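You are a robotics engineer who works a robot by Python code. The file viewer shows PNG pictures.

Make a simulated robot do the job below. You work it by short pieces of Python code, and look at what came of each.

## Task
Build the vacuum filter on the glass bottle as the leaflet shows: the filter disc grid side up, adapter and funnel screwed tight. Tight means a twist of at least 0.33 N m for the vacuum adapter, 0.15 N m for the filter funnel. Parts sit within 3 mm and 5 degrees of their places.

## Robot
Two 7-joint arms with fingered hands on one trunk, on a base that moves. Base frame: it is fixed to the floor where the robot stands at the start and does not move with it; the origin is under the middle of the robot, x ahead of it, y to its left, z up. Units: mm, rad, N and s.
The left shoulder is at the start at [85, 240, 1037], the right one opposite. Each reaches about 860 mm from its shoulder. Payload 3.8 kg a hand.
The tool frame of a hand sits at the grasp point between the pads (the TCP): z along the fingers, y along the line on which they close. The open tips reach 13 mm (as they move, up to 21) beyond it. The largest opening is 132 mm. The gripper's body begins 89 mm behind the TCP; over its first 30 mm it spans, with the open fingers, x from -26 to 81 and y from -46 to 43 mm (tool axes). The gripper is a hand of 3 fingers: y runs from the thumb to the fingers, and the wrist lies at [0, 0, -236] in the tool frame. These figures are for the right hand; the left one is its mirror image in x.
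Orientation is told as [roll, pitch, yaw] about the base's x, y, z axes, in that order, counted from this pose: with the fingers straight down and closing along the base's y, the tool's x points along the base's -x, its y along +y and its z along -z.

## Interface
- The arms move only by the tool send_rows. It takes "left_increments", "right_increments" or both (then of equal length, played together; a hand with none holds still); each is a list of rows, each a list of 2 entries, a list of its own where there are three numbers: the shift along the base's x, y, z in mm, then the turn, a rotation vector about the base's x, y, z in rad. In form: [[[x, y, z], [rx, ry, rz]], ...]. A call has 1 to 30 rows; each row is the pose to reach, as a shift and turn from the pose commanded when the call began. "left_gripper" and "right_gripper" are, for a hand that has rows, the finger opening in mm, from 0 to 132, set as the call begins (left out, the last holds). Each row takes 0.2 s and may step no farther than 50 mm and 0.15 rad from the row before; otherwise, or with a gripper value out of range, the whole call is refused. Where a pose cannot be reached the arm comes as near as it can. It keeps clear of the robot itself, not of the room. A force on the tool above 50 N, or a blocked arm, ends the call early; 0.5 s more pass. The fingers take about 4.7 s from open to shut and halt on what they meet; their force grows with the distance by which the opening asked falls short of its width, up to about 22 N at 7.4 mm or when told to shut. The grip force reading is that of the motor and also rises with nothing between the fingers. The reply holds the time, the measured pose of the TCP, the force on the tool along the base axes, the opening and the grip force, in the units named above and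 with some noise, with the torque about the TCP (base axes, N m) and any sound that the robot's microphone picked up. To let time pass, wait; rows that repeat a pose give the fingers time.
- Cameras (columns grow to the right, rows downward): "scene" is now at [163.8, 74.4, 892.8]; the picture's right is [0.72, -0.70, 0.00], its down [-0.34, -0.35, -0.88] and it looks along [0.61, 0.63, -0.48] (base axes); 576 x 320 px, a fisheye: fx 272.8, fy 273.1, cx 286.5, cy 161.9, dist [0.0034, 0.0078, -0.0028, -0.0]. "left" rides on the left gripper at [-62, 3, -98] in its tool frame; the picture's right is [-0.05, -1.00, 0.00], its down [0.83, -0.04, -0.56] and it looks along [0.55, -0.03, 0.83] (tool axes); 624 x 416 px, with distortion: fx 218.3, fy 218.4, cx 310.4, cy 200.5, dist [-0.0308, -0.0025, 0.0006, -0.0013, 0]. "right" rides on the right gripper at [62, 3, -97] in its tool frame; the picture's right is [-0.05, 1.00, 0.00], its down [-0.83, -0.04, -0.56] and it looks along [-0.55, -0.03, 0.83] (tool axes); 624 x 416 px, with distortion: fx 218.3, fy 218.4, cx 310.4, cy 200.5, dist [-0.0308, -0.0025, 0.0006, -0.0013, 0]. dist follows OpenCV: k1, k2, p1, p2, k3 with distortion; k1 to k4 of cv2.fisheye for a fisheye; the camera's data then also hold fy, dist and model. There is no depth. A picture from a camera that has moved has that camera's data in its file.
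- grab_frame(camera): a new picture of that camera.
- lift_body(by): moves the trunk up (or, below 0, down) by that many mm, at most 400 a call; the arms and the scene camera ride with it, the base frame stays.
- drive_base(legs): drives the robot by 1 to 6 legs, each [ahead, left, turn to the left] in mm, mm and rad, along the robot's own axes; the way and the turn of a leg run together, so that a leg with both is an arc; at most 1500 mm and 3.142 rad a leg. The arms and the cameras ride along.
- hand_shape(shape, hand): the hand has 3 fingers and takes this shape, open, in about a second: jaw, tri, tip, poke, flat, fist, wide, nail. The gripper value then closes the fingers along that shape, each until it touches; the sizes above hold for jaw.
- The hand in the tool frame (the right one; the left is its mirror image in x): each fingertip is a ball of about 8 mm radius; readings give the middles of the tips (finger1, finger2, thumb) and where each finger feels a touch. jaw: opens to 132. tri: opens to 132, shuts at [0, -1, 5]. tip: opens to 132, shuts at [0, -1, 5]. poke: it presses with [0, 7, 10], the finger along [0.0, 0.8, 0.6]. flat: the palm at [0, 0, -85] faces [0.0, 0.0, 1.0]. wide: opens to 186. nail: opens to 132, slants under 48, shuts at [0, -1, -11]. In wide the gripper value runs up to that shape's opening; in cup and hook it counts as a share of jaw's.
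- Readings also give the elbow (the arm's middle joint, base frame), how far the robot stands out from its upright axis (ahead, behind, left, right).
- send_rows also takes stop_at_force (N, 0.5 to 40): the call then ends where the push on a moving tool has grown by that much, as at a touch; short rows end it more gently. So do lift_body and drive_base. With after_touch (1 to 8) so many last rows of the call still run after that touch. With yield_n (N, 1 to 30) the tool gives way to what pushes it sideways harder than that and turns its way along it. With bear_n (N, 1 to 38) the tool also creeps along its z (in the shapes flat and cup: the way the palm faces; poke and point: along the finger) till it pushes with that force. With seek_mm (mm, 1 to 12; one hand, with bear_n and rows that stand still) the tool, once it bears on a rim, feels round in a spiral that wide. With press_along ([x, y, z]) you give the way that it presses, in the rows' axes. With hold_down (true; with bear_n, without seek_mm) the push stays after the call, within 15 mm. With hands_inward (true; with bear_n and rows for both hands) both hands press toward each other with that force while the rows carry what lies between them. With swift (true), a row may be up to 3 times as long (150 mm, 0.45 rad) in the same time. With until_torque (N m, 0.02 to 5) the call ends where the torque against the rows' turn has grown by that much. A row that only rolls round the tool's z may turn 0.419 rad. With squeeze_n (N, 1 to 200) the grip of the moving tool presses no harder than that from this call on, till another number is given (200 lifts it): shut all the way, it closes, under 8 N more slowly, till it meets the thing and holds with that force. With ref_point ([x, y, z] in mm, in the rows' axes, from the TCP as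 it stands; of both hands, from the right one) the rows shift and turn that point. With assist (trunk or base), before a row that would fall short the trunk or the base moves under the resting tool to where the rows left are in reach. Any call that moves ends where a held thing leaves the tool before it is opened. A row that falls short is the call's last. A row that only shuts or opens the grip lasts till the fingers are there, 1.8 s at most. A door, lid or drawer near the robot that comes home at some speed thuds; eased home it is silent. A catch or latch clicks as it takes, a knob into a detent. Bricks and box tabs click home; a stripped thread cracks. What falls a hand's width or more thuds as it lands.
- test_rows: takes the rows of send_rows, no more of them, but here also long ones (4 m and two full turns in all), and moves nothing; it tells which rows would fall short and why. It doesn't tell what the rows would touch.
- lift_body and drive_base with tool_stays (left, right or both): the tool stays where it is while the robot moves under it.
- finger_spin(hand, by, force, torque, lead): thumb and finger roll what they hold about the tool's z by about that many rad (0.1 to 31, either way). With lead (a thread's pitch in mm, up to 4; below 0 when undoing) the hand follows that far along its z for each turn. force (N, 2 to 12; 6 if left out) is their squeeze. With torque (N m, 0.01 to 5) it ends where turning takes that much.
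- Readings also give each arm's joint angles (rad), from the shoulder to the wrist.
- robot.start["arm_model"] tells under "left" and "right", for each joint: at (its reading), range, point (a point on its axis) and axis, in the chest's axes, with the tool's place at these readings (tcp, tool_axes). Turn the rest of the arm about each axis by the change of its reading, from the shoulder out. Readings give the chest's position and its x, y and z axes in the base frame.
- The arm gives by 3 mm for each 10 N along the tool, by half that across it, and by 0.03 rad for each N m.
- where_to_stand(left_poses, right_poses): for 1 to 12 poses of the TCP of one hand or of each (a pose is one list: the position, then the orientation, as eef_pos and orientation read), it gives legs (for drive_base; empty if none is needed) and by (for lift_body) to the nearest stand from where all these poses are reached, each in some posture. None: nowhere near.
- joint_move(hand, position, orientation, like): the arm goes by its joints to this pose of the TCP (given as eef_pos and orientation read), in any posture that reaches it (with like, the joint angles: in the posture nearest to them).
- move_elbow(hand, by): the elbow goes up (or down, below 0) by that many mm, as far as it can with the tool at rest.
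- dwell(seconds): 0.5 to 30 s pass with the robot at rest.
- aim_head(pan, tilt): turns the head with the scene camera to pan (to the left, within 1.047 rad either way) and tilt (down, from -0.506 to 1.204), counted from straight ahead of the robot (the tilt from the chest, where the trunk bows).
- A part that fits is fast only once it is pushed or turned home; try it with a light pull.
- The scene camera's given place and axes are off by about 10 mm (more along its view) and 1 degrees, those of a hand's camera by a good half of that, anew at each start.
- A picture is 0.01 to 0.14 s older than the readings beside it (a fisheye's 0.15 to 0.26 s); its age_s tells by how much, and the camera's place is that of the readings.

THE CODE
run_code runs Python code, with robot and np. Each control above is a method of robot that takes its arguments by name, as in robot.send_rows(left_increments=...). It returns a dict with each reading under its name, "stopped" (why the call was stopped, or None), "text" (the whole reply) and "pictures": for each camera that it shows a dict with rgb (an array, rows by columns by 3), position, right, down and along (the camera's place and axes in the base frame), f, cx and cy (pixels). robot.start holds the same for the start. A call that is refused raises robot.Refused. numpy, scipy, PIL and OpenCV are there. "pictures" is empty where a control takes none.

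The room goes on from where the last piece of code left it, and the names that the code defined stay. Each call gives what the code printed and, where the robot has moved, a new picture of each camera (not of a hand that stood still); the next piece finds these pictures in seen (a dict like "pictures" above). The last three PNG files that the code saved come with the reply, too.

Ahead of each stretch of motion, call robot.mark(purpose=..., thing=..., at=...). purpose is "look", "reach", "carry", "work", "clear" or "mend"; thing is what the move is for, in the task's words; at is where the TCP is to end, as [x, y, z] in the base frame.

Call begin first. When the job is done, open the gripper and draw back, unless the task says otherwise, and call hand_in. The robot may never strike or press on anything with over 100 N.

Request:
begin()

```text
The code runs in /workdir/runs/start0.
t: 0.0
left_eef_pos: [355.3, 474.3, 1004.6]
left_orientation: [0.001, 0.001, 0.001]
left_wrist_force: [0.3, -0.2, 0.5]
left_torque: [-0.03, 0.02, 0.0]
left_finger_gap: 131.5
left_grip_force: 0.2
left_shape: jaw
left_fingertips: [[-12.4, 73.4, 4.9], [11.7, 75.0, 5.6], [-0.9, -74.9, 4.2]]
left_joint angles: [1.051, 2.464, -0.599, 1.883, -0.82, 1.442, -1.503]
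left_elbow: [61.5, 470.5, 1262.4]
right_eef_pos: [366.3, 64.3, 1070.6]
right_orientation: [0.0, 0.0, 0.001]
right_wrist_force: [-0.2, -0.4, 0.3]
right_torque: [0.02, 0.03, 0.01]
right_finger_gap: 132.2
right_grip_force: 0.1
right_shape: jaw
right_fingertips: [[11.8, 74.1, 5.0], [-11.6, 74.2, 4.7], [0.0, -75.1, 3.4]]
right_joint angles: [2.37, 0.497, -0.88, 1.609, 1.932, -2.011, 0.216]
right_elbow: [394.1, -200.5, 1170.3]
trunk travel left (down, up): [-348.0, 134.0]
robot x, y, heading: [-0.6, 2.6, 0.001]
stands out: [461.0, 280.0, 558.0, 298.0]
chest position: [47.1, -0.9, 1046.2]
chest axes: [[0.8725, 0.0, -0.4887], [0.0, 1.0, 0.0], [0.4887, 0.0, 0.8725]]
head pan, tilt: [0.798, 0.504]
at 0 s; pictures: scene, right, left
```

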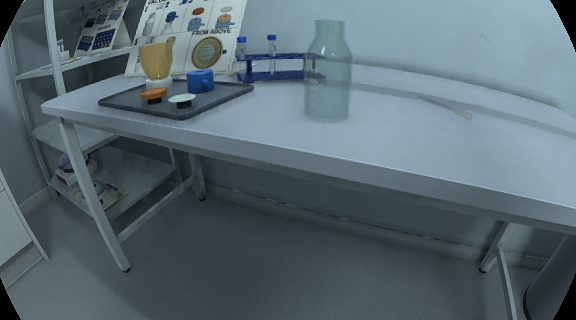

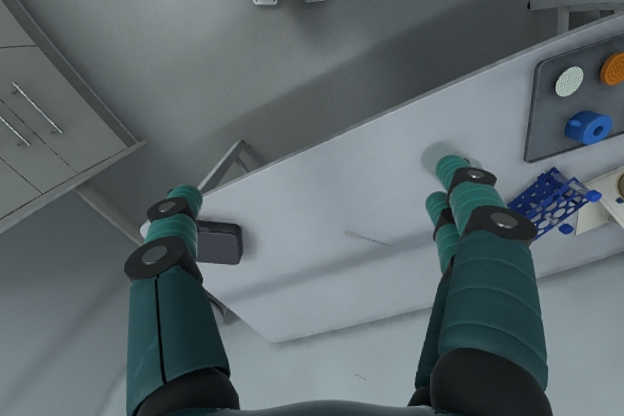

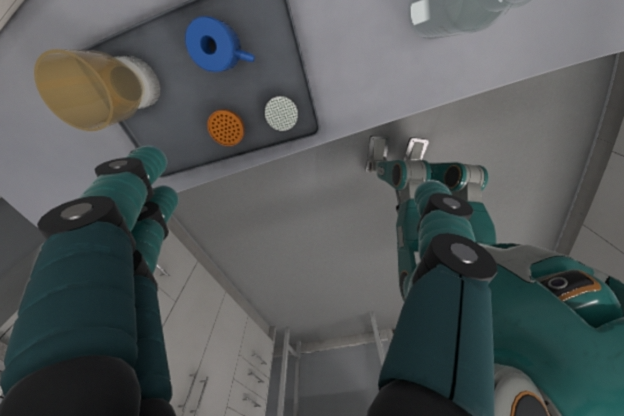

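```python
import cv2, pickle
from PIL import Image
print(robot.start.keys())
P=robot.start['pictures']
for k,v in P.items():
    print(k,{a:b for a,b in v.items() if a!='rgb'})
def save(im,name,crop=None,s=3):
    a=im['rgb'] if isinstance(im,dict) else im
    if crop: a=a[crop[1]:crop[3],crop[0]:crop[2]]
    a=cv2.resize(np.ascontiguousarray(a),None,fx=s,fy=s,interpolation=cv2.INTER_CUBIC)
    Image.fromarray(a).save(name)
save(P['scene'],'a.png',(80,0,380,140),5)
save(P['left'],'b.png',(20,0,340,190),4)
save(P['right'],'c.png',(420,20,624,260),4)
print(robot.start['arm_model'])
print([m for m in dir(robot) if not m.startswith('_')])
```

```text
dict_keys(['stopped', 'text', 't', 'left_eef_pos', 'left_orientation', 'left_wrist_force', 'left_torque', 'left_finger_gap', 'left_grip_force', 'left_shape', 'left_fingertips', 'left_joint angles', 'left_elbow', 'right_eef_pos', 'right_orientation', 'right_wrist_force', 'right_torque', 'right_finger_gap', 'right_grip_force', 'right_shape', 'right_fingertips', 'right_joint angles', 'right_elbow', 'trunk travel left (down, up)', 'robot x, y, heading', 'stands out', 'chest position', 'chest axes', 'head pan, tilt', 'pictures', 'arm_model'])
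scene {'position': array([163.8,  74.4, 892.8]), 'right': array([ 0.7154, -0.6987,  0.    ]), 'down': array([-0.3375, -0.3455, -0.8756]), 'along': array([ 0.6118,  0.6264, -0.483 ]), 'f': 272.8, 'cx': 286.5, 'cy': 161.9, 'fy': 273.1, 'dist': array([ 0.0034,  0.0078, -0.0028, -0.    ]), 'model': 'fisheye', 'age_s': 0.194}
right {'position': array([ 304. ,   67.6, 1166.2]), 'right': array([5.290e-02, 9.986e-01, 5.000e-04]), 'down': array([ 0.8306, -0.0443,  0.5551]), 'along': array([ 0.5543, -0.029 , -0.8318]), 'f': 218.3, 'cx': 310.4, 'cy': 200.5, 'fy': 218.4, 'dist': array([-0.0308, -0.0025,  0.0006, -0.0013,  0.    ]), 'model': 'radial', 'age_s': 0.036}
left {'position': array([ 419.7,  478.6, 1101.7]), 'right': array([ 0.0518, -0.9986,  0.0018]), 'down': array([-0.8307, -0.0421,  0.5553]), 'along': array([-0.5544, -0.0302, -0.8317]), 'f': 218.3, 'cx': 310.4, 'cy': 200.5, 'fy': 218.4, 'dist': array([-0.0308, -0.0025,  0.0006, -0.0013,  0.    ]), 'model': 'radial', 'age_s': 0.031}
{'left': {'at': [1.05016, 2.46371, -0.599, 1.88269, -0.82118, 1.44251, -1.50238], 'range': [[-1.15192, 2.96706], [-0.40143, 2.56563], [-2.56563, 2.56563], [0.03491, 2.51327], [-2.86234, 2.86234], [-2.00713, 2.00713], [-3.00197, 3.00197]], 'point': [[20.0, 173.9, 0.0], [37.7, 239.9, 9.8], [-9.2, 308.6, 59.2], [-94.4, 473.5, 190.8], [-12.5, 488.5, 245.7], [174.8, 474.8, 321.0], [201.7, 474.8, 273.0]], 'axis': [[0.0, -0.9553, -0.2955], [0.4974, -0.2564, 0.8288], [0.4848, -0.7101, -0.5106], [0.3138, 0.6861, -0.6563], [-0.9258, 0.0676, -0.3719], [0.0595, 0.9977, 0.0332], [-0.4887, 0.0001, 0.8724]], 'slides': [False, False, False, False, False, False, False], 'tcp': [290.3, 474.8, 114.8], 'tool_axes': [[-0.8724, -0.0002, -0.4887], [-0.0001, 1.0, -0.0002], [0.4887, -0.0001, -0.8724]]}, 'right': {'at':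 [2.37068, 0.49794, -0.88052, 1.60884, 1.9319, -2.0101, 0.21607], 'range': [[-1.15192, 2.96706], [-0.40143, 2.56563], [-2.56563, 2.56563], [0.03491, 2.51327], [-2.86234, 2.86234], [-2.00713, 2.00713], [-3.00197, 3.00197]], 'point': [[20.0, -173.9, 0.0], [34.2, -232.6, 33.5], [100.3, -230.6, 104.1], [244.1, -199.9, 277.8], [228.0, -114.1, 326.1], [151.7, 64.8, 382.0], [178.6, 64.8, 334.0]], 'axis': [[0.0, -0.9553, 0.2955], [0.7173, -0.2059, -0.6656], [0.6831, 0.02, 0.73], [-0.6403, -0.4642, 0.6119], [-0.3768, 0.8841, 0.2764], [0.8524, 0.2142, 0.4771], [0.4884, 0.0, -0.8726]], 'slides': [False, False, False, False, False, False, False], 'tcp': [267.2, 64.8, 175.8], 'tool_axes': [[-0.8726, 0.0003, -0.4884], [0.0002, 1.0, 0.0001], [0.4884, 0.0, -0.8726]]}}
['Refused', 'start']
at 0 s; pictures: a.png, b.png, c.png
```

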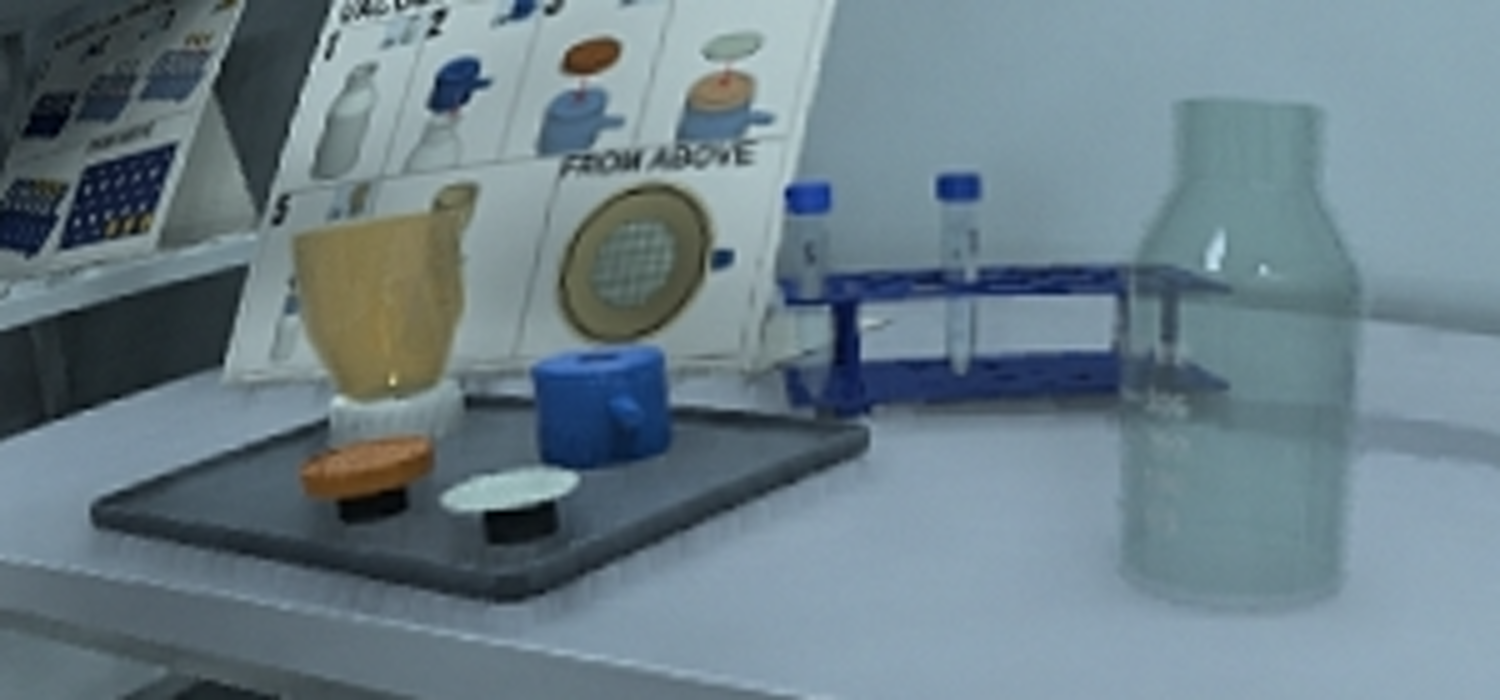

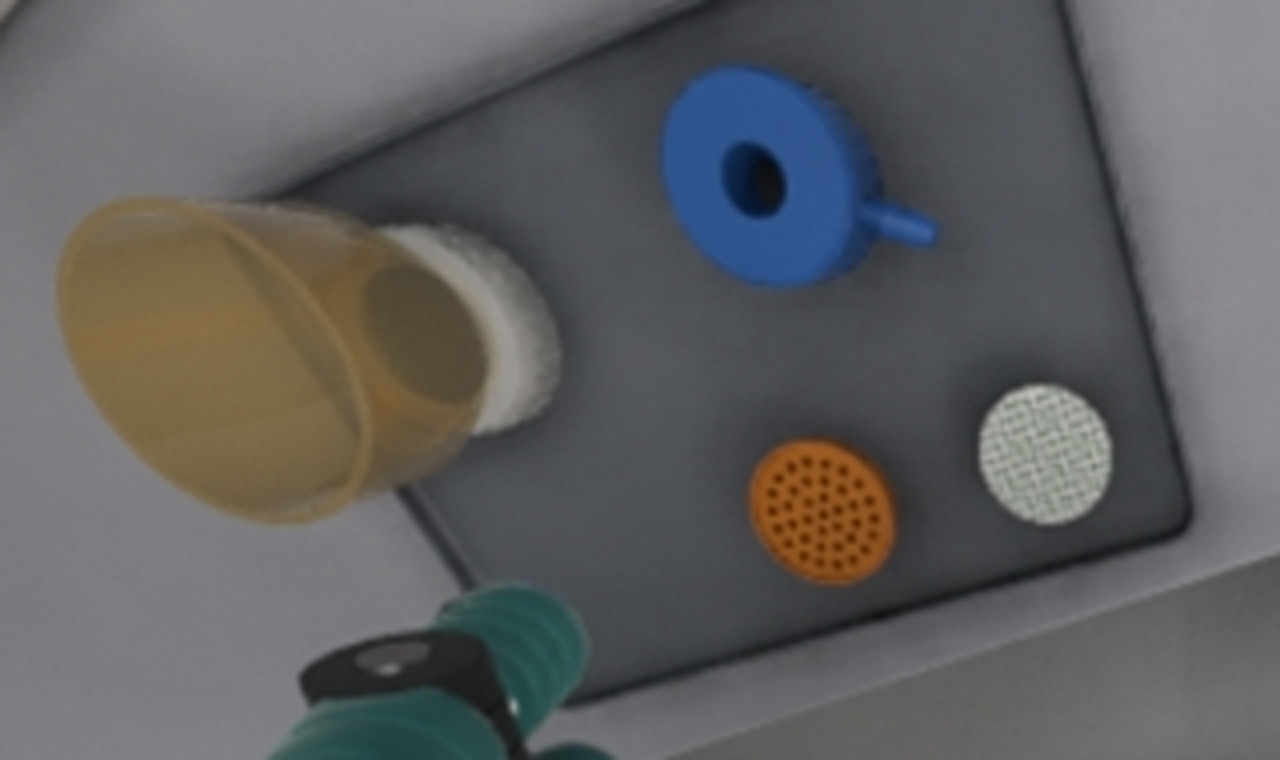

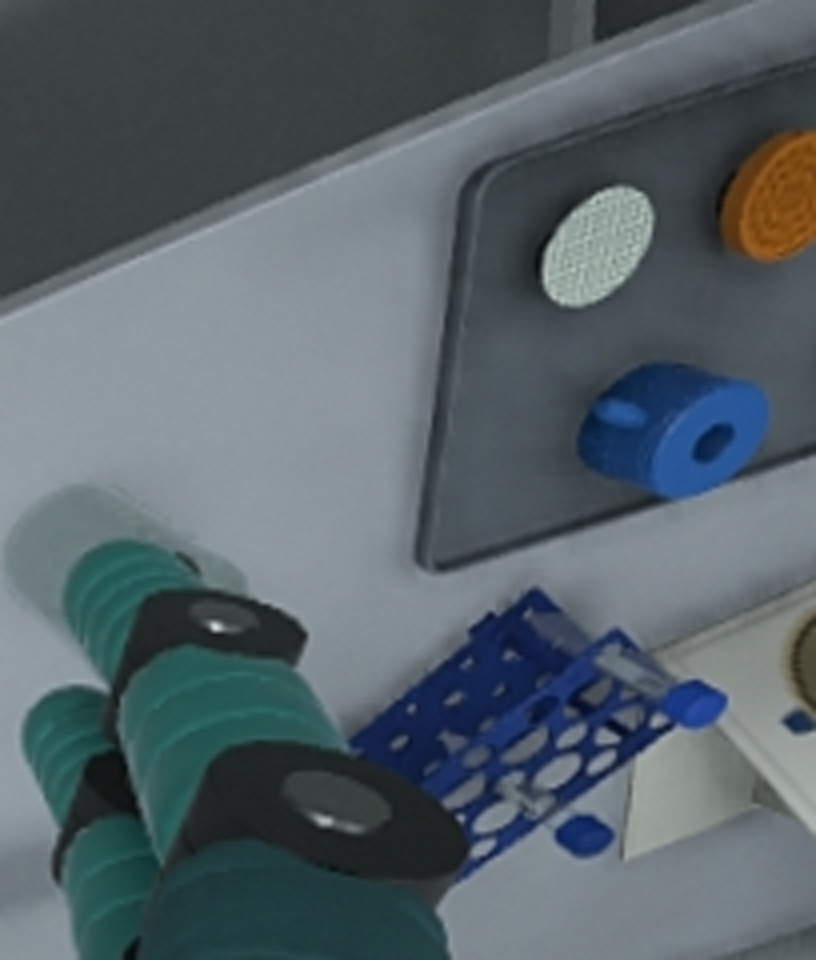

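```python
from scipy.spatial.transform import Rotation as Rot
def ray(c,uv):
    K=np.array([[c['f'],0,c['cx']],[0,c['fy'],c['cy']],[0,0,1.]])
    p=np.array(uv,float).reshape(-1,1,2)
    if c['model']=='fisheye': n=cv2.fisheye.undistortPoints(p,K,np.array(c['dist'],float))
    else: n=cv2.undistortPointsIter(p,K,np.array(c['dist'],float),None,None,(3,100,1e-9))
    n=n.reshape(-1,2)
    d=n[:,:1]*c['right']+n[:,1:]*c['down']+c['along']
    d/=np.linalg.norm(d,axis=1)[:,None]
    return d[0] if np.ndim(uv)==1 else d
def proj(c,X):
    K=np.array([[c['f'],0,c['cx']],[0,c['fy'],c['cy']],[0,0,1.]])
    Y=(np.array(X,float).reshape(-1,3)-c['position'])@np.array([c['right'],c['down'],c['along']]).T
    if c['model']=='fisheye': p,_=cv2.fisheye.projectPoints(Y.reshape(-1,1,3),np.zeros(3),np.zeros(3),K,np.array(c['dist'],float))
    else: p,_=cv2.projectPoints(Y,np.zeros(3),np.zeros(3),K,np.array(c['dist'],float))
    p=p.reshape(-1,2)
    return p[0] if np.ndim(X)==1 else p
def onz(c,uv,z):
    d=ray(c,uv); 
    t=(z-c['position'][2])/d[...,2]
    return c['position']+d*np.expand_dims(t,-1)
def tri(obs):
    A=np.zeros((3,3));b=np.zeros(3)
    for c,uv in obs:
        d=ray(c,uv);M=np.eye(3)-np.outer(d,d);A+=M;b+=M@c['position']
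    X=np.linalg.solve(A,b)
    return X.round(1),[np.round(proj(c,X)-uv,1) for c,uv in obs]
np.set_printoptions(suppress=True,precision=3)
S0,L0,R0=P['scene'],P['left'],P['right']
print('disc',tri([(S0,(80+510/5,490/5)),(L0,(20+1045/4,454/4)),(R0,(420+597/4,20+246/4))]))
print('adapter top',tri([(S0,(80+600/5,357/5)),(L0,(20+754/4,179/4)),(R0,(420+713/4,20+441/4))]))
print('support',tri([(S0,(80+367/5,458/5)),(L0,(20+822/4,513/4)),(R0,(420+790/4,20+197/4))]))
robot.mark(purpose='look',thing='leaflet',at=robot.start['left_eef_pos'])
r=robot.aim_head(pan=0.95,tilt=0.15)
print(r['text'])
```

```text
disc (array([346.6, 514.7, 770.9]), [array([3.2, 2.5]), array([1.2, 1.1]), array([ 5.9, -1.4])])
adapter top (array([425.2, 593.4, 797.4]), [array([2.3, 2.2]), array([2.4, 1.6]), array([ 6. , -0.1])])
support (array([322.3, 596.9, 776.4]), [array([3.9, 2.4]), array([1.3, 1.5]), array([ 6.5, -1.8])])
t: 1.2
left_eef_pos: [355.3, 474.3, 1004.6]
left_orientation: [0.001, 0.001, 0.001]
left_wrist_force: [-0.1, 0.0, -0.1]
left_torque: [0.0, -0.02, -0.02]
left_finger_gap: 131.5
left_grip_force: 0.1
left_shape: jaw
left_fingertips: [[-12.4, 73.4, 4.9], [11.7, 75.0, 5.6], [-0.9, -74.9, 4.2]]
left_joint angles: [1.051, 2.464, -0.599, 1.883, -0.82, 1.442, -1.503]
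left_elbow: [56.5, 474.6, 1260.8]
right_eef_pos: [366.4, 64.2, 1070.6]
right_orientation: [0.0, 0.0, 0.001]
right_wrist_force: [0.9, 0.1, -0.1]
right_torque: [0.04, 0.03, 0.01]
right_finger_gap: 132.2
right_grip_force: 0.1
right_shape: jaw
right_fingertips: [[11.8, 74.1, 5.0], [-11.6, 74.2, 4.7], [0.0, -75.1, 3.4]]
right_joint angles: [2.37, 0.497, -0.88, 1.609, 1.932, -2.011, 0.216]
right_elbow: [394.1, -200.5, 1170.3]
trunk travel left (down, up): [-348.0, 134.0]
robot x, y, heading: [-0.6, 2.6, 0.001]
stands out: [461.0, 280.0, 558.0, 298.0]
chest position: [47.1, -0.9, 1046.2]
chest axes: [[0.8725, 0.0, -0.4887], [0.0, 1.0, 0.0], [0.4887, 0.0, 0.8725]]
head pan, tilt: [0.599, 0.15]
cut short: leg 1
at 1 s; pictures: scene
```

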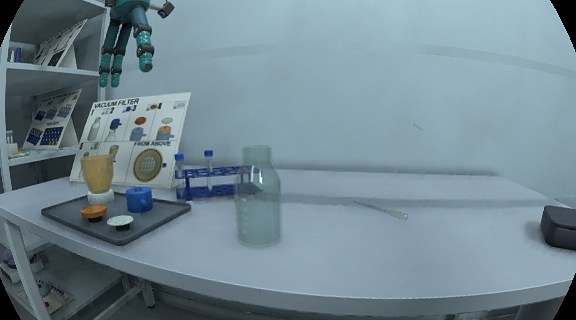

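```python
def grab(cam,n=6):
    fs=[]
    for i in range(n):
        r=robot.grab_frame(camera=cam); c=r['pictures'][cam]; fs.append(c['rgb'].astype(float))
    c=dict(c); c['rgb']=np.clip(np.mean(fs,0),0,255).astype(np.uint8); return c
S1=grab('scene',10)
print({a:b for a,b in S1.items() if a!='rgb'})
save(S1,'a.png',(65,85,205,200),9)
save(S1,'b.png',(30,130,300,260),5)
```

```text
{'position': array([180. ,  60.6, 930.6]), 'right': array([ 0.564, -0.826,  0.   ]), 'down': array([-0.124, -0.084, -0.989]), 'along': array([ 0.817,  0.557, -0.15 ]), 'f': 272.8, 'cx': 286.5, 'cy': 161.9, 'fy': 273.1, 'dist': array([ 0.003,  0.008, -0.003, -0.   ]), 'model': 'fisheye', 'age_s': 0.202}
at 1 s; pictures: a.png, b.png
```

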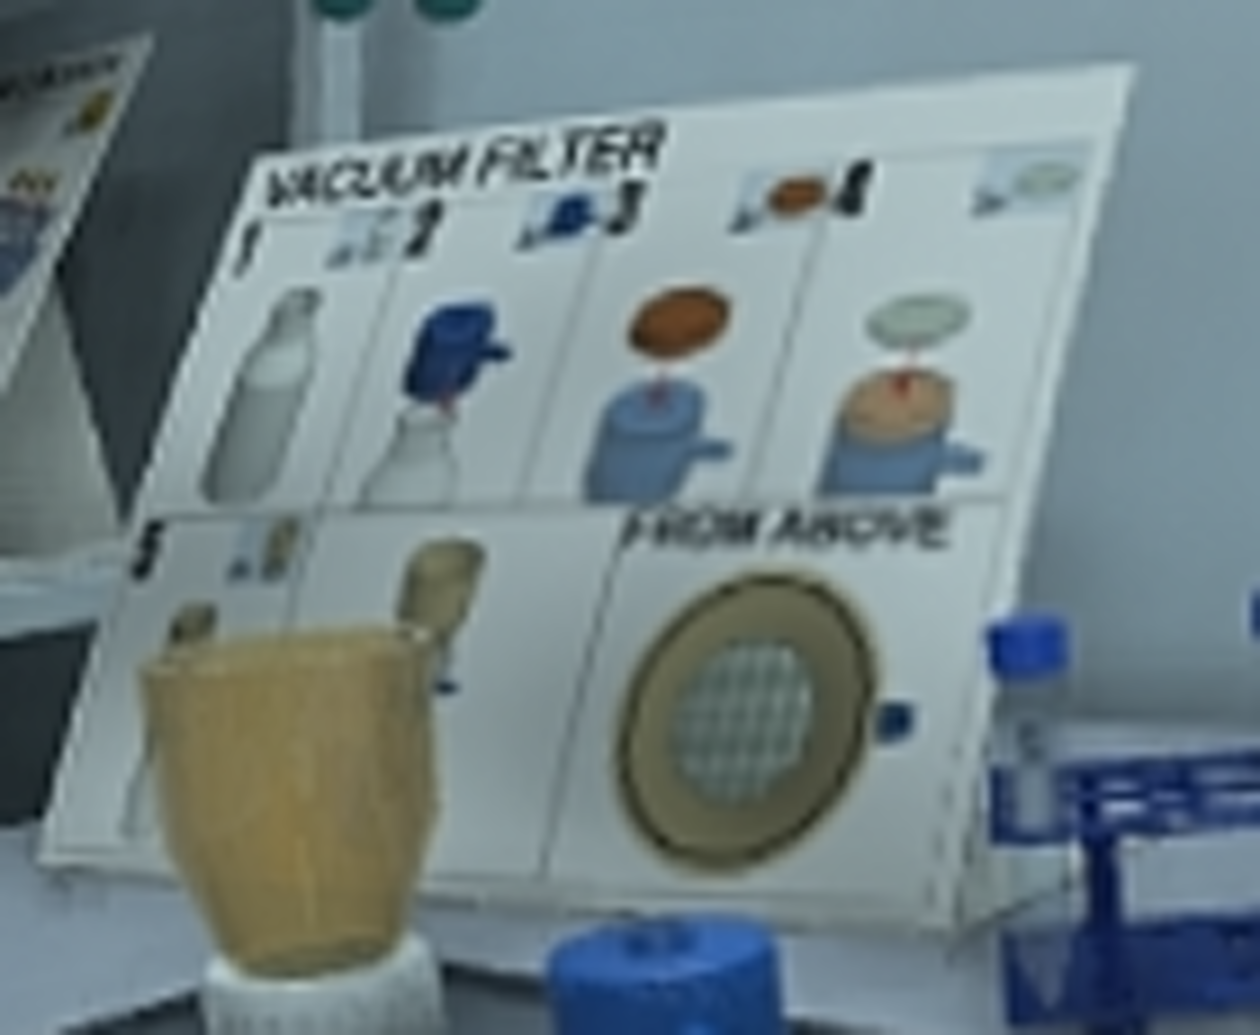

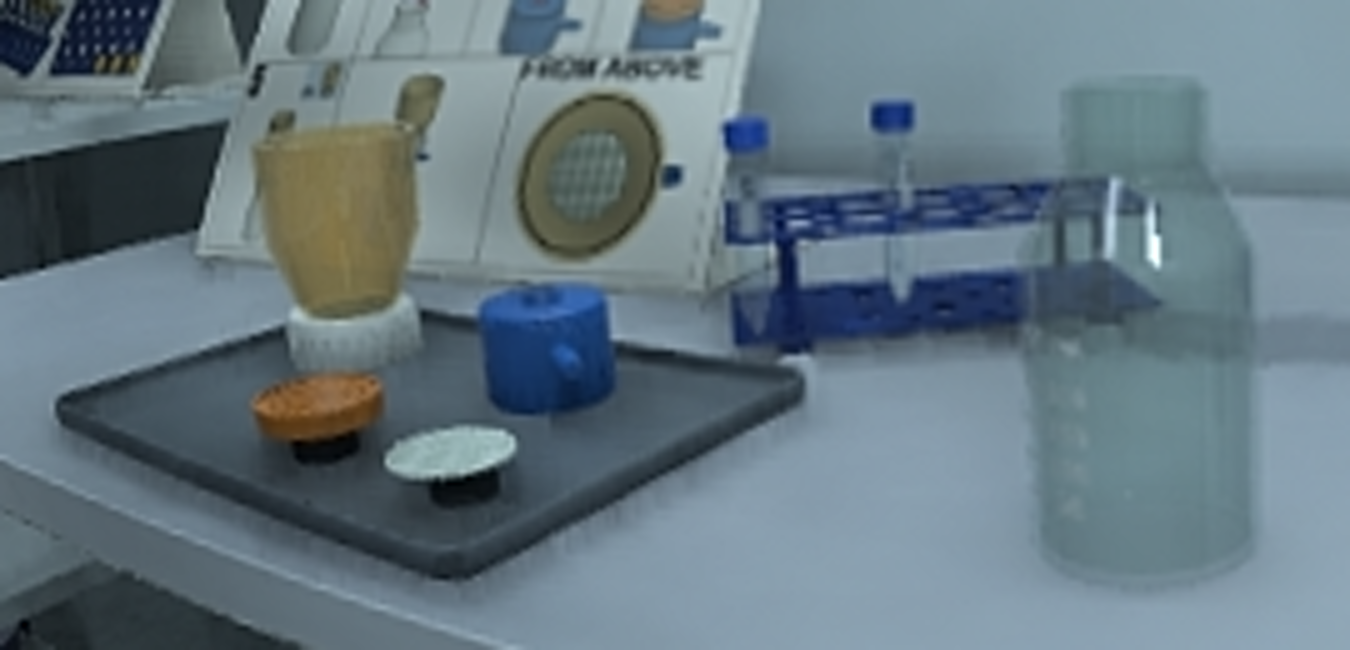

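```python
L0=grab('left',8);R0=grab('right',8)
save(L0,'a.png',(380,0,560,70),7)
save(L0,'b.png',(170,5,320,160),7)
save(S1,'c.png',(215,135,305,260),8)
```

```text
at 1 s; pictures: a.png, b.png, c.png
```

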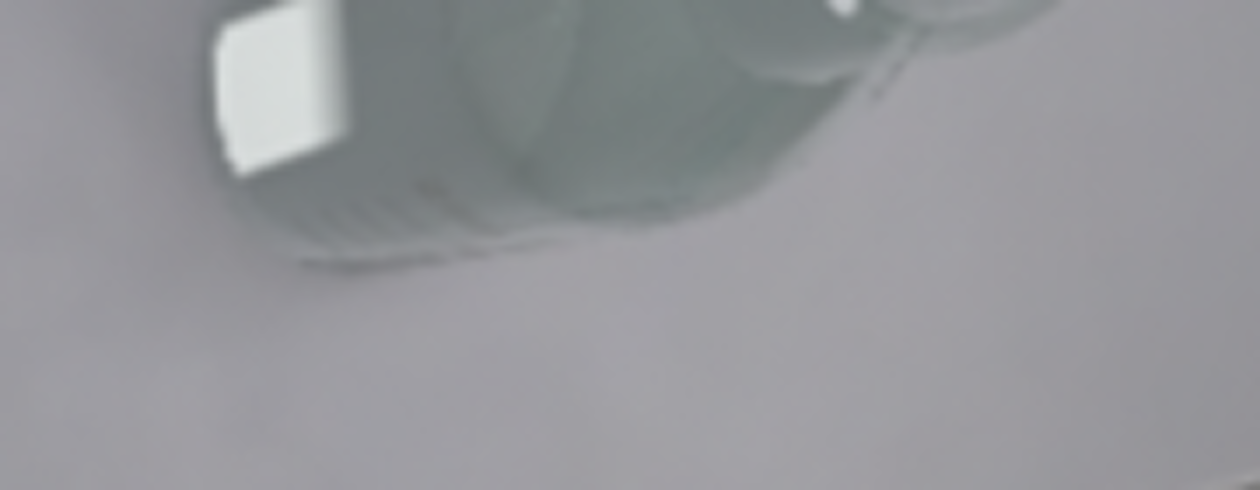

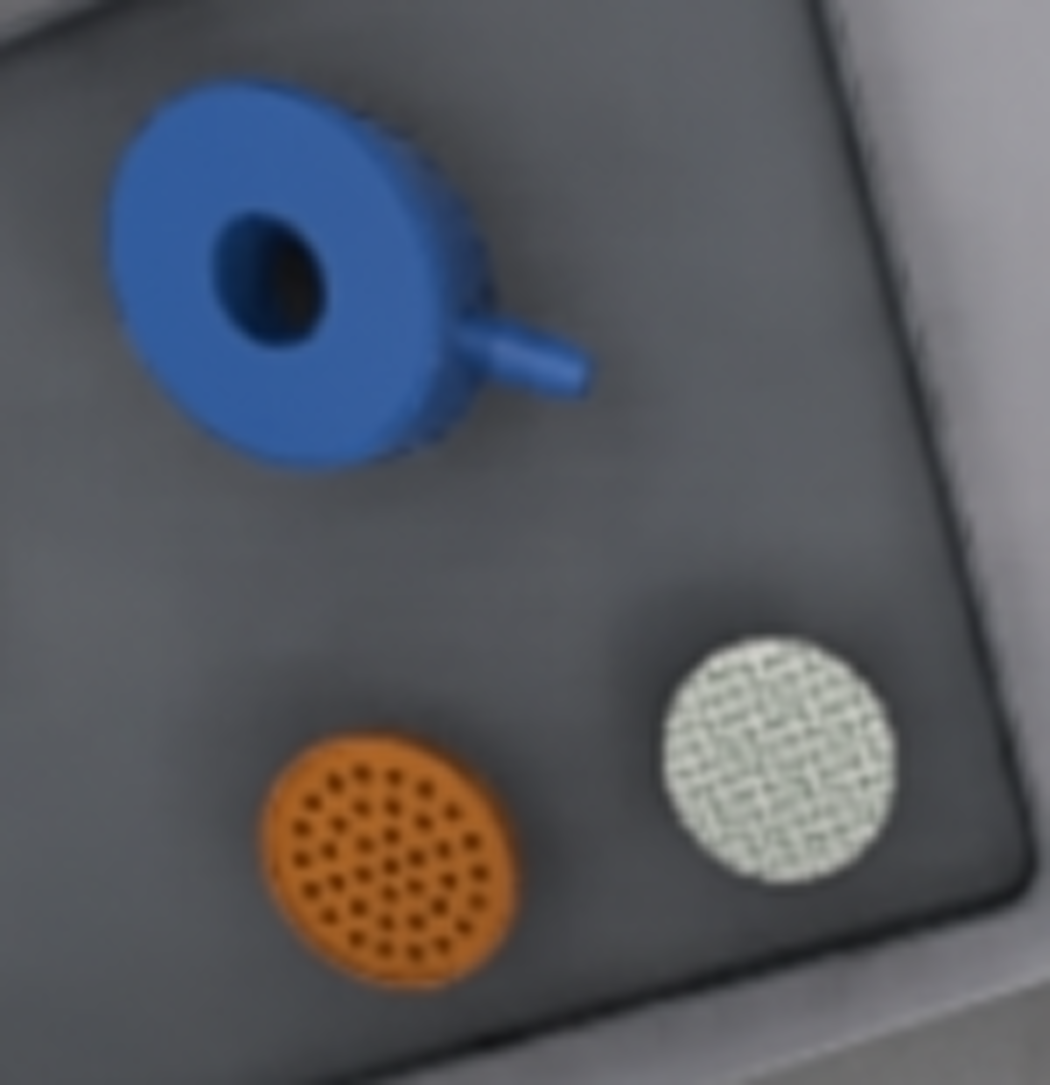

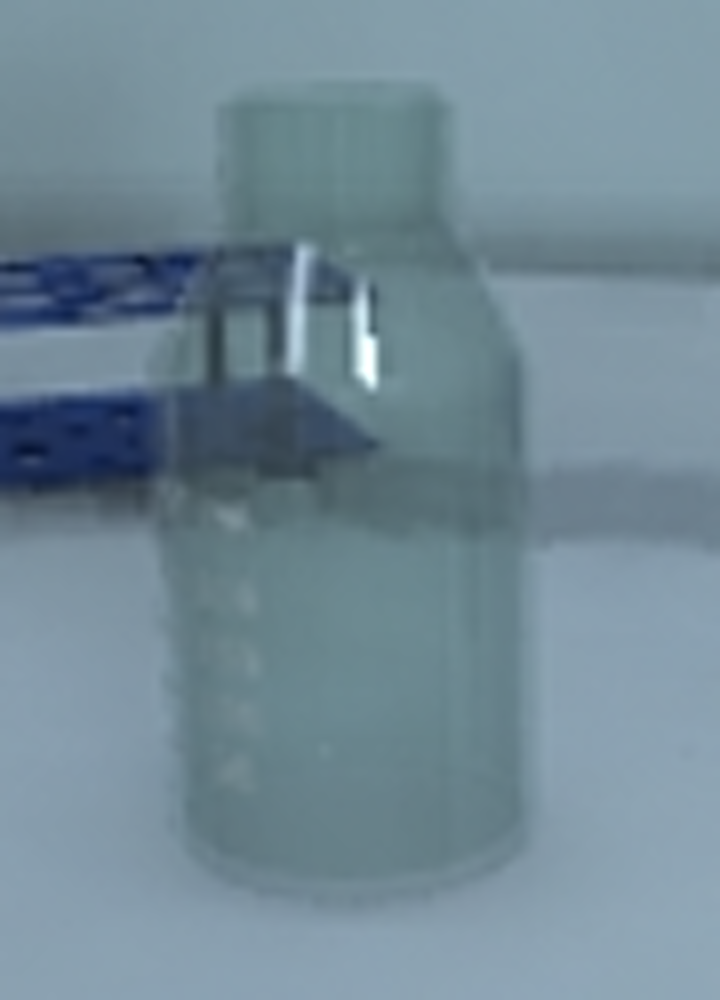

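```python
def saveg(im,name,crop,s,step=10,pts=None,gain=None):
    a=im['rgb'][crop[1]:crop[3],crop[0]:crop[2]]
    if gain: 
        a=a.astype(float); lo,hi=np.percentile(a,1),np.percentile(a,99.5); a=np.clip((a-lo)/(hi-lo)*255,0,255).astype(np.uint8)
    a=cv2.resize(np.ascontiguousarray(a),None,fx=s,fy=s,interpolation=cv2.INTER_CUBIC)
    if step:
      for x in range((crop[0]//step+1)*step,crop[2],step):
        X=int((x-crop[0]+.5)*s); cv2.line(a,(X,0),(X,8),(255,255,0),1); cv2.putText(a,str(x),(X-12,20),0,0.4,(255,255,0),1)
      for y in range((crop[1]//step+1)*step,crop[3],step):
        Y=int((y-crop[1]+.5)*s); cv2.line(a,(0,Y),(8,Y),(255,255,0),1); cv2.putText(a,str(y),(10,Y+4),0,0.4,(255,255,0),1)
    if pts is not None:
        for p in pts:
            if np.all(np.abs(p)<5000): cv2.circle(a,(int(round((p[0]-crop[0]+.5)*s-.5)),int(round((p[1]-crop[1]+.5)*s-.5))),1,(255,0,0),-1)
    Image.fromarray(a).save(name)
def U(crop,s,x,y): return (crop[0]+(x+.5)/s-.5,crop[1]+(y+.5)/s-.5)
saveg(S1,'a.png',(85,0,185,100),9)
saveg(R0,'b.png',(410,20,624,250),5)
saveg(L0,'c.png',(20,30,200,200),6)
```

```text
at 1 s; pictures: a.png, b.png, c.png
```

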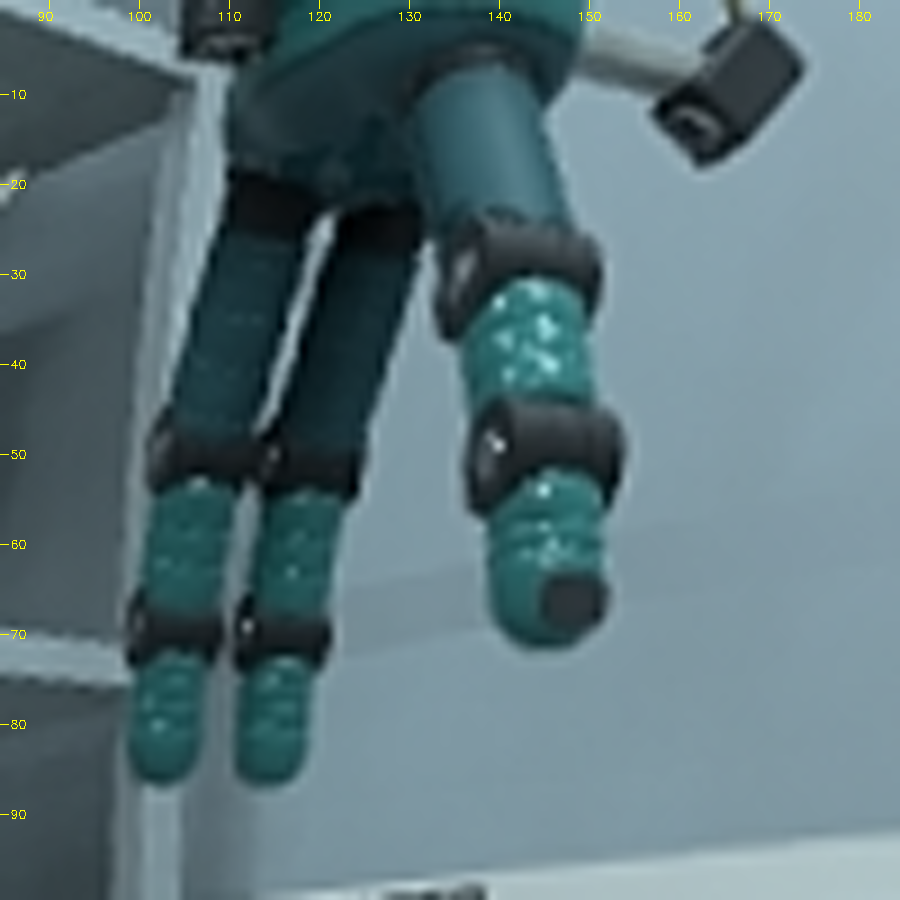

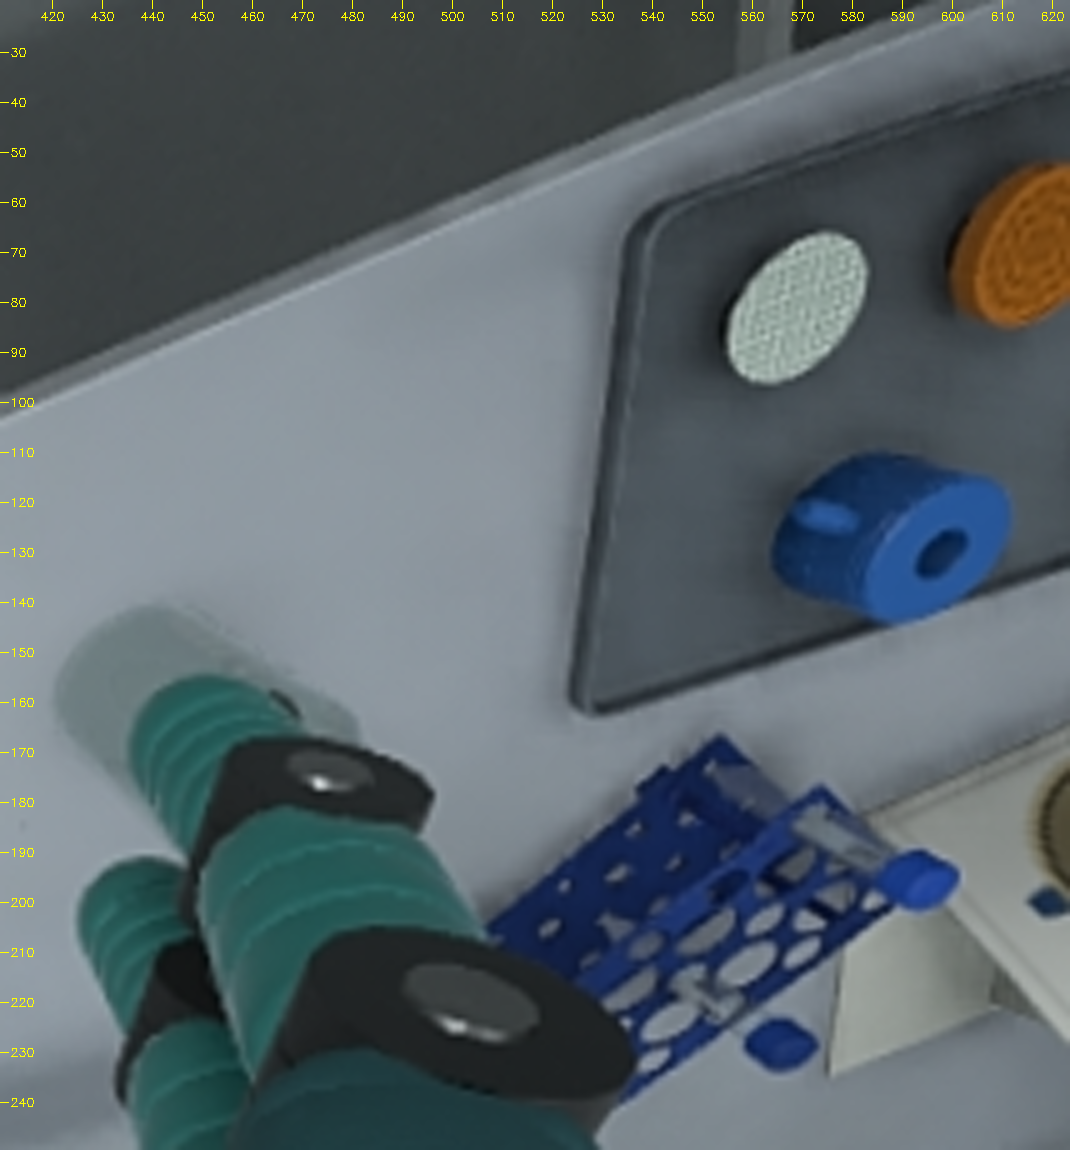

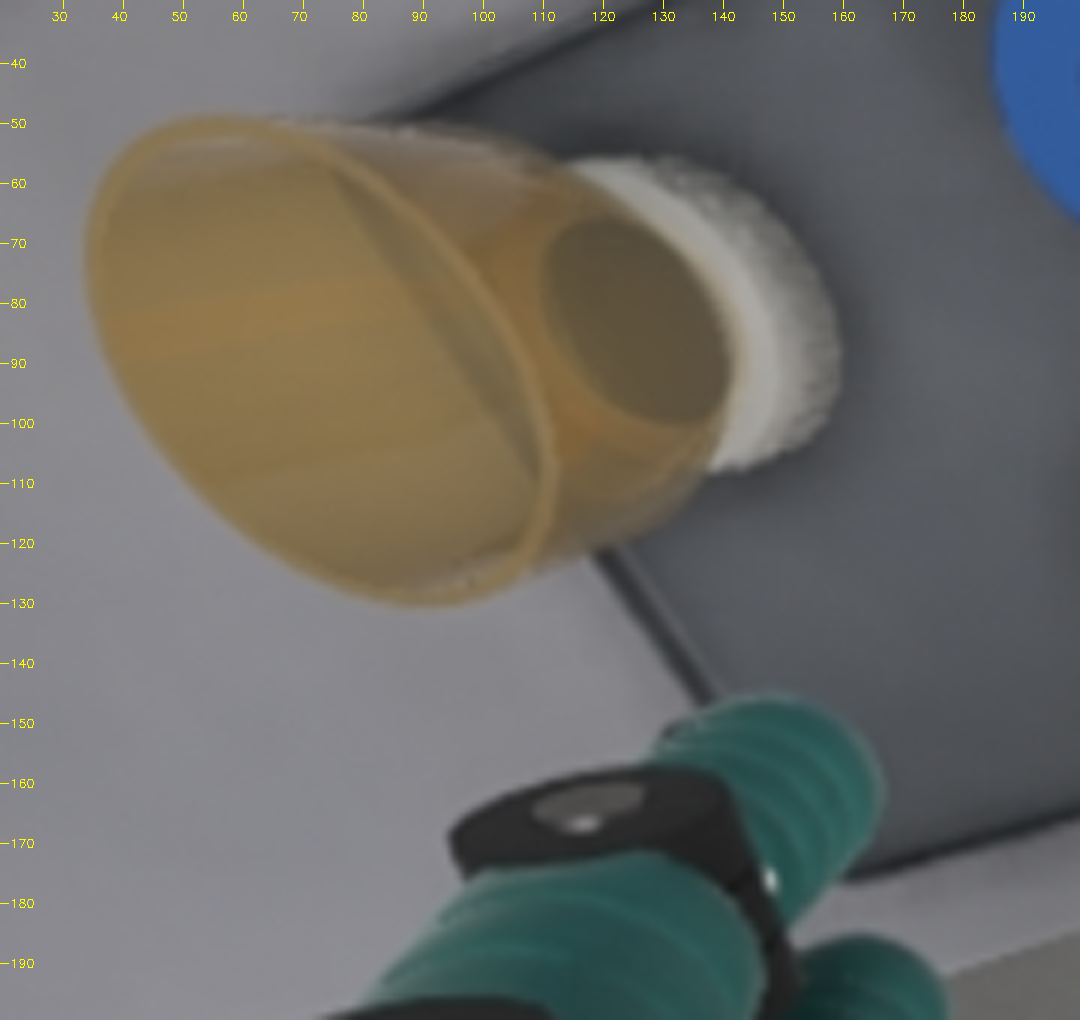

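```python
from scipy.optimize import least_squares
B0=np.diag([-1.,1,-1])
def Rtool(o): return Rot.from_euler('xyz',o).as_matrix()@B0
def tips(r,h): return np.array(r[h+'_eef_pos'])+np.array(r[h+'_fingertips'])@Rtool(r[h+'_orientation']).T
for c,n in((S0,'s'),(S1,'s'),(L0,'l'),(R0,'r')): c['cam']=n
par={}
for n in 'slr':
    for i in range(6): par[n+str(i)]=0.
prior={}
for n,k in(('s',1),('l',.6),('r',.6)):
    for i in range(3): prior[n+str(i)]=(0,(7 if i<2 else 10)*k)
    for i in range(3,6): prior[n+str(i)]=(0,12*k) # mrad
def cor(c,p=None):
    p=p or par; n=c['cam']
    A=np.array([c['right'],c['down'],c['along']]).T
    A2=A@Rot.from_rotvec(np.array([p[n+'3'],p[n+'4'],p[n+'5']])/1000).as_matrix()
    d=dict(c); d['position']=c['position']+A@np.array([p[n+'0'],p[n+'1'],p[n+'2']]); d['right'],d['down'],d['along']=A2.T; return d
def camdirs(c,uv):
    A=np.array([c['right'],c['down'],c['along']]).T
    d=ray(c,np.array(uv,float).reshape(-1,2))@np.linalg.inv(A).T
    return d/np.linalg.norm(d,axis=1)[:,None]
OBS=[]
def add(kind,c,uv,args,sig=0.5,tag=''): OBS.append(dict(kind=kind,c=c,uv=np.array(uv,float).reshape(-1,2),d=camdirs(c,uv),args=args,sig=sig,tag=tag))
def resid(o,p,cache):
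    k=id(o['c'])
    if k not in cache: cache[k]=cor(o['c'],p)
    c=cache[k]; a=[(p[x] if isinstance(x,str) else (x(p) if callable(x) else x)) for x in o['args']]
    d=o['d']@np.array([c['right'],c['down'],c['along']]); C=c['position']; f=c['f']
    d=d/np.linalg.norm(d,axis=1)[:,None]
    if o['kind']=='pt':
        v=np.array(a)-C; v/=np.linalg.norm(v); return (v-d[0])*f
    if o['kind']=='sph':
        v=np.array(a[:3])-C; return (np.linalg.norm(np.cross(d,v),axis=1)-a[3])/np.linalg.norm(v)*f
    if o['kind']=='cyl':
        v=np.array(a[:2])-C[:2]; h=np.linalg.norm(d[:,:2],axis=1); dist=np.abs(d[:,0]*v[1]-d[:,1]*v[0])/h
        return (dist-a[2])/(np.linalg.norm(v)/h)*f
    if o['kind']=='circ':
        t=(a[2]-C[2])/d[:,2]; X=C+d*t[:,None]; v=X[:,:2]-np.array(a[:2]); rr=np.linalg.norm(v,axis=1); n=v/rr[:,None]
        Q=np.c_[np.array(a[:2])+n*a[3],np.full(len(n),a[2])]-C; T=np.c_[-n[:,1],n[:,0],np.zeros(len(n))]
        N=np.cross(Q,T); N/=np.linalg.norm(N,axis=1)[:,None]
        return (N*d).sum(1)*f
def solve(show=True,obs=None,free=None):
    obs=OBS if obs is None else obs
    keys=free or list(par)
    def F(x):
        p=dict(par);p.update(zip(keys,x));ca={}
        return np.concatenate([resid(o,p,ca)/o['sig'] for o in obs]+[[(p[k]-m)/s for k,(m,s) in prior.items()]])
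    s=least_squares(F,[par[k] for k in keys],loss='soft_l1',f_scale=2)
    par.update(zip(keys,s.x)); sd=np.sqrt(np.diag(np.linalg.pinv(s.jac.T@s.jac)))
    if show:
        print('  '.join(f'{k}={v:.1f}({e:.1f})' for k,v,e in zip(keys,s.x,sd)))
        print('  '.join(f"{o['tag']}:{np.sqrt(np.mean(resid(o,par,{})**2)):.2f}" for o in obs))
st=robot.start
tl,tr=tips(st,'left'),tips(st,'right')
def UU(cr,s,l): return [U(cr,s,*q) for q in l]
add('pt',S1,U((85,0),9,272,750),tl[0],.6,'S1f1');add('pt',S1,U((85,0),9,163,751),tl[1],.6,'S1f2');add('pt',S1,U((85,0),9,546,594),tl[2],.6,'S1th')
par['tipr']=8.;prior['tipr']=(8.2,.5)
add('sph',L0,UU((20,30),6,[(725,699),(780,691),(835,712),(870,750),(882,790),(868,835)]),[*tl[0],'tipr'],1,'L0f1')
add('sph',L0,UU((20,30),6,[(825,942),(865,933),(910,948),(940,985),(947,1012)]),[*tl[1],'tipr'],1,'L0f2')
add('sph',R0,UU((410,20),5,[(132,760),(135,722),(165,688),(210,673),(245,680)]),[*tr[0],'tipr'],1,'R0f1')
add('sph',R0,UU((410,20),5,[(79,930),(84,893),(110,867),(145,856),(175,862)]),[*tr[1],'tipr'],1,'R0f2')
par.update(dx=346,dy=514,dz=771,dr=24,ox=322,oy=597,oz=776,orr=25,ax=425,ay=593,az=797,ar=27,ah=9)
cb=(170,5)
add('circ',L0,UU(cb,7,[(662,755),(690,675),(770,636),(850,668),(896,760),(868,845),(785,884),(700,843)]),['dx','dy','dz','dr'],.5,'L0d')
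add('circ',R0,UU((410,20),5,[(726,337),(750,276),(790,243),(830,232),(868,275),(848,335),(810,371),(770,384)]),['dx','dy','dz','dr'],.5,'R0d')
add('pt',S1,U((30,130),5,451,452),['dx','dy','dz'],.4,'S1d');add('pt',S0,U((80,0),5,510,489),['dx','dy','dz'],.4,'S0d')
add('pt',L0,U(cb,7,390,864),['ox','oy','oz'],.3,'L0o');add('pt',S1,U((30,130),5,318,396),['ox','oy','oz'],.5,'S1o');add('pt',S0,U((80,0),5,367,456),['ox','oy','oz'],.5,'S0o')
add('circ',L0,UU(cb,7,[(260,845),(290,765),(365,734),(460,772),(517,880),(490,958),(415,991),(310,948)]),['ox','oy','oz','orr'],.5,'L0oc')
add('circ',R0,UU((410,20),5,[(970,280),(985,225),(1020,180),(1062,163),(1055,310),(1015,326)]),['ox','oy','oz','orr'],.7,'R0oc')
add('circ',L0,UU(cb,7,[(106,235),(140,125),(235,80),(330,108),(405,195),(438,310),(405,415),(315,469),(200,425),(130,335)]),['ax','ay','az','ar'],.5,'L0a')
add('circ',L0,UU(cb,7,[(212,265),(255,212),(305,235),(327,295),(285,348),(232,320)]),['ax','ay','az','ah'],.5,'L0ah')
add('circ',R0,UU((410,20),5,[(870,580),(892,520),(935,485),(975,477),(1011,520),(992,575),(950,612),(905,623)]),['ax','ay','az','ar'],.6,'R0a')
add('pt',R0,U((410,20),5,941,552),['ax','ay','az'],.4,'R0ah')
add('pt',S1,U((30,130),5,543,297),['ax','ay','az'],.5,'S1a');add('pt',S0,U((80,0),5,599,357),['ax','ay','az'],.5,'S0a')
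par.update(t1x=600,t1y=560,t1z=850,t2x=650,t2y=520,t2z=850)
add('pt',R0,U((410,20),5,919,880),['t1x','t1y','t1z'],.5,'R0t1');add('pt',S1,U((30,130),5,746,134),['t1x','t1y','t1z'],.5,'S1t1');add('pt',S0,U((80,0),5,808,197),['t1x','t1y','t1z'],.5,'S0t1')
add('pt',R0,U((410,20),5,781,1045),['t2x','t2y','t2z'],.5,'R0t2');add('pt',S1,U((30,130),5,892,116),['t2x','t2y','t2z'],.5,'S1t2');add('pt',S0,U((80,0),5,959,187),['t2x','t2y','t2z'],.5,'S0t2')
# bottle
par.update(bx=510,by=340,br=38,bz=905,nr=22,tz=750)
c3=(215,135)
add('cyl',S1,UU(c3,8,[(152,420),(168,650),(180,800),(524,400),(528,600),(528,790)]),['bx','by','br'],.7,'S1b')
add('cyl',S1,UU(c3,8,[(220,130),(223,200),(449,130),(449,200)]),['bx','by','nr'],.7,'S1n')
add('cyl',S0,UU((80,0),5,[(1124,350),(1120,540),(1360,310),(1345,550)]),['bx','by','br'],.7,'S0b')
add('cyl',S0,UU((80,0),5,[(1175,115),(1176,160),(1326,120),(1320,170)]),['bx','by','nr'],.7,'S0n')
add('pt',S1,U(c3,8,334,92),['bx','by','bz'],.7,'S1top');add('pt',S0,U((80,0),5,1251,103),['bx','by','bz'],.7,'S0top')
add('circ',S1,UU(c3,8,[(220,872),(290,897),(360,903),(430,893),(495,866)]),['bx','by','tz','br'],1,'S1bot')
add('circ',R0,UU((410,20),5,[(55,695),(70,652),(105,618),(150,604),(68,737)]),['bx','by','tz','br'],1,'R0bot')
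add('cyl',L0,UU((380,0),7,[(400,268),(520,245)]),['bx','by','br'],1,'L0b')
# funnel
par.update(fx=400,fy=700,fz=860,fr=40,cr=31,cz=775)
add('circ',L0,UU((20,30),6,[(85,250),(120,160),(220,115),(330,150),(450,250),(530,370),(557,480),(525,570),(425,607),(300,570),(190,475),(115,365)]),['fx','fy','fz','fr'],.6,'L0fr')
add('pt',S1,U((30,130),5,333,137),['fx','fy','fz'],.7,'S1ft');add('pt',S0,U((80,0),5,378,222),['fx','fy','fz'],.7,'S0ft')
add('cyl',S1,UU((30,130),5,[(252,150),(415,135)]),['fx','fy','fr'],.7,'S1fr')
add('cyl',S1,UU((30,130),5,[(289,335),(421,325)]),['fx','fy','cr'],.7,'S1c')
add('cyl',S0,UU((80,0),5,[(330,420),(465,410)]),['fx','fy','cr'],.7,'S0c')
add('circ',L0,UU((20,30),6,[(590,160),(660,180),(730,245),(775,330),(778,400),(745,455)]),['fx','fy','cz','cr'],1,'L0c')
par['trz']=753
add('circ',L0,UU((20,30),6,[(700,165),(770,215),(820,285),(841,360),(825,425),(785,460)]),['fx','fy','trz','cr'],1,'L0cb')
add('circ',S1,UU((30,130),5,[(505,409),(545,413),(590,405)]),['ax','ay','trz','ar'],.7,'S1ab')
add('circ',R0,UU((410,20),5,[(772,555),(783,510),(830,467),(870,454)]),['ax','ay','trz','ar'],.7,'R0ab')
solve()
```

```text
s0=1.0(1.8)  s1=1.9(1.9)  s2=16.1(1.3)  s3=-6.5(4.6)  s4=0.7(4.0)  s5=-1.0(1.7)  l0=9.6(1.5)  l1=4.0(0.8)  l2=2.9(1.6)  l3=2.6(4.2)  l4=1.3(6.0)  l5=-4.8(4.8)  r0=-3.2(1.2)  r1=0.8(0.7)  r2=-7.3(2.3)  r3=2.0(4.4)  r4=-0.2(2.9)  r5=-3.7(2.8)  tipr=7.8(0.3)  dx=343.7(0.8)  dy=507.4(1.5)  dz=769.7(1.0)  dr=24.4(0.3)  ox=319.8(0.9)  oy=589.6(1.7)  oz=774.8(1.2)  orr=26.9(0.3)  ax=422.4(1.0)  ay=588.3(1.6)  az=793.4(1.3)  ar=27.4(0.3)  ah=9.6(0.3)  t1x=530.3(2.5)  t1y=589.1(4.1)  t1z=848.2(1.6)  t2x=611.0(3.3)  t2y=581.1(4.5)  t2z=848.0(1.9)  bx=481.5(1.6)  by=315.3(1.5)  br=33.0(0.4)  bz=888.4(1.1)  nr=20.0(0.4)  tz=751.5(1.4)  fx=375.1(1.1)  fy=717.2(2.5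)  fz=856.1(1.5)  fr=40.1(0.5)  cr=33.1(0.7)  cz=777.1(2.7)  trz=753.8(1.5)
S1f1:0.18  S1f2:0.26  S1th:0.27  L0f1:0.30  L0f2:0.45  R0f1:0.41  R0f2:0.39  L0d:0.16  R0d:0.26  S1d:0.14  S0d:0.05  L0o:0.19  S1o:0.03  S0o:0.10  L0oc:0.17  R0oc:0.23  L0a:0.15  L0ah:0.15  R0a:0.51  R0ah:0.10  S1a:0.22  S0a:0.11  R0t1:0.01  S1t1:0.11  S0t1:0.11  R0t2:0.13  S1t2:0.07  S0t2:0.03  S1b:0.32  S1n:0.19  S0b:0.27  S0n:0.31  S1top:0.26  S0top:0.26  S1bot:0.31  R0bot:0.19  L0b:0.29  L0fr:0.28  S1ft:0.10  S0ft:0.31  S1fr:0.02  S1c:0.04  S0c:0.22  L0c:0.27  L0cb:0.36  S1ab:0.11  R0ab:0.25
at 1 s; pictures: none, as the robot has not moved
```

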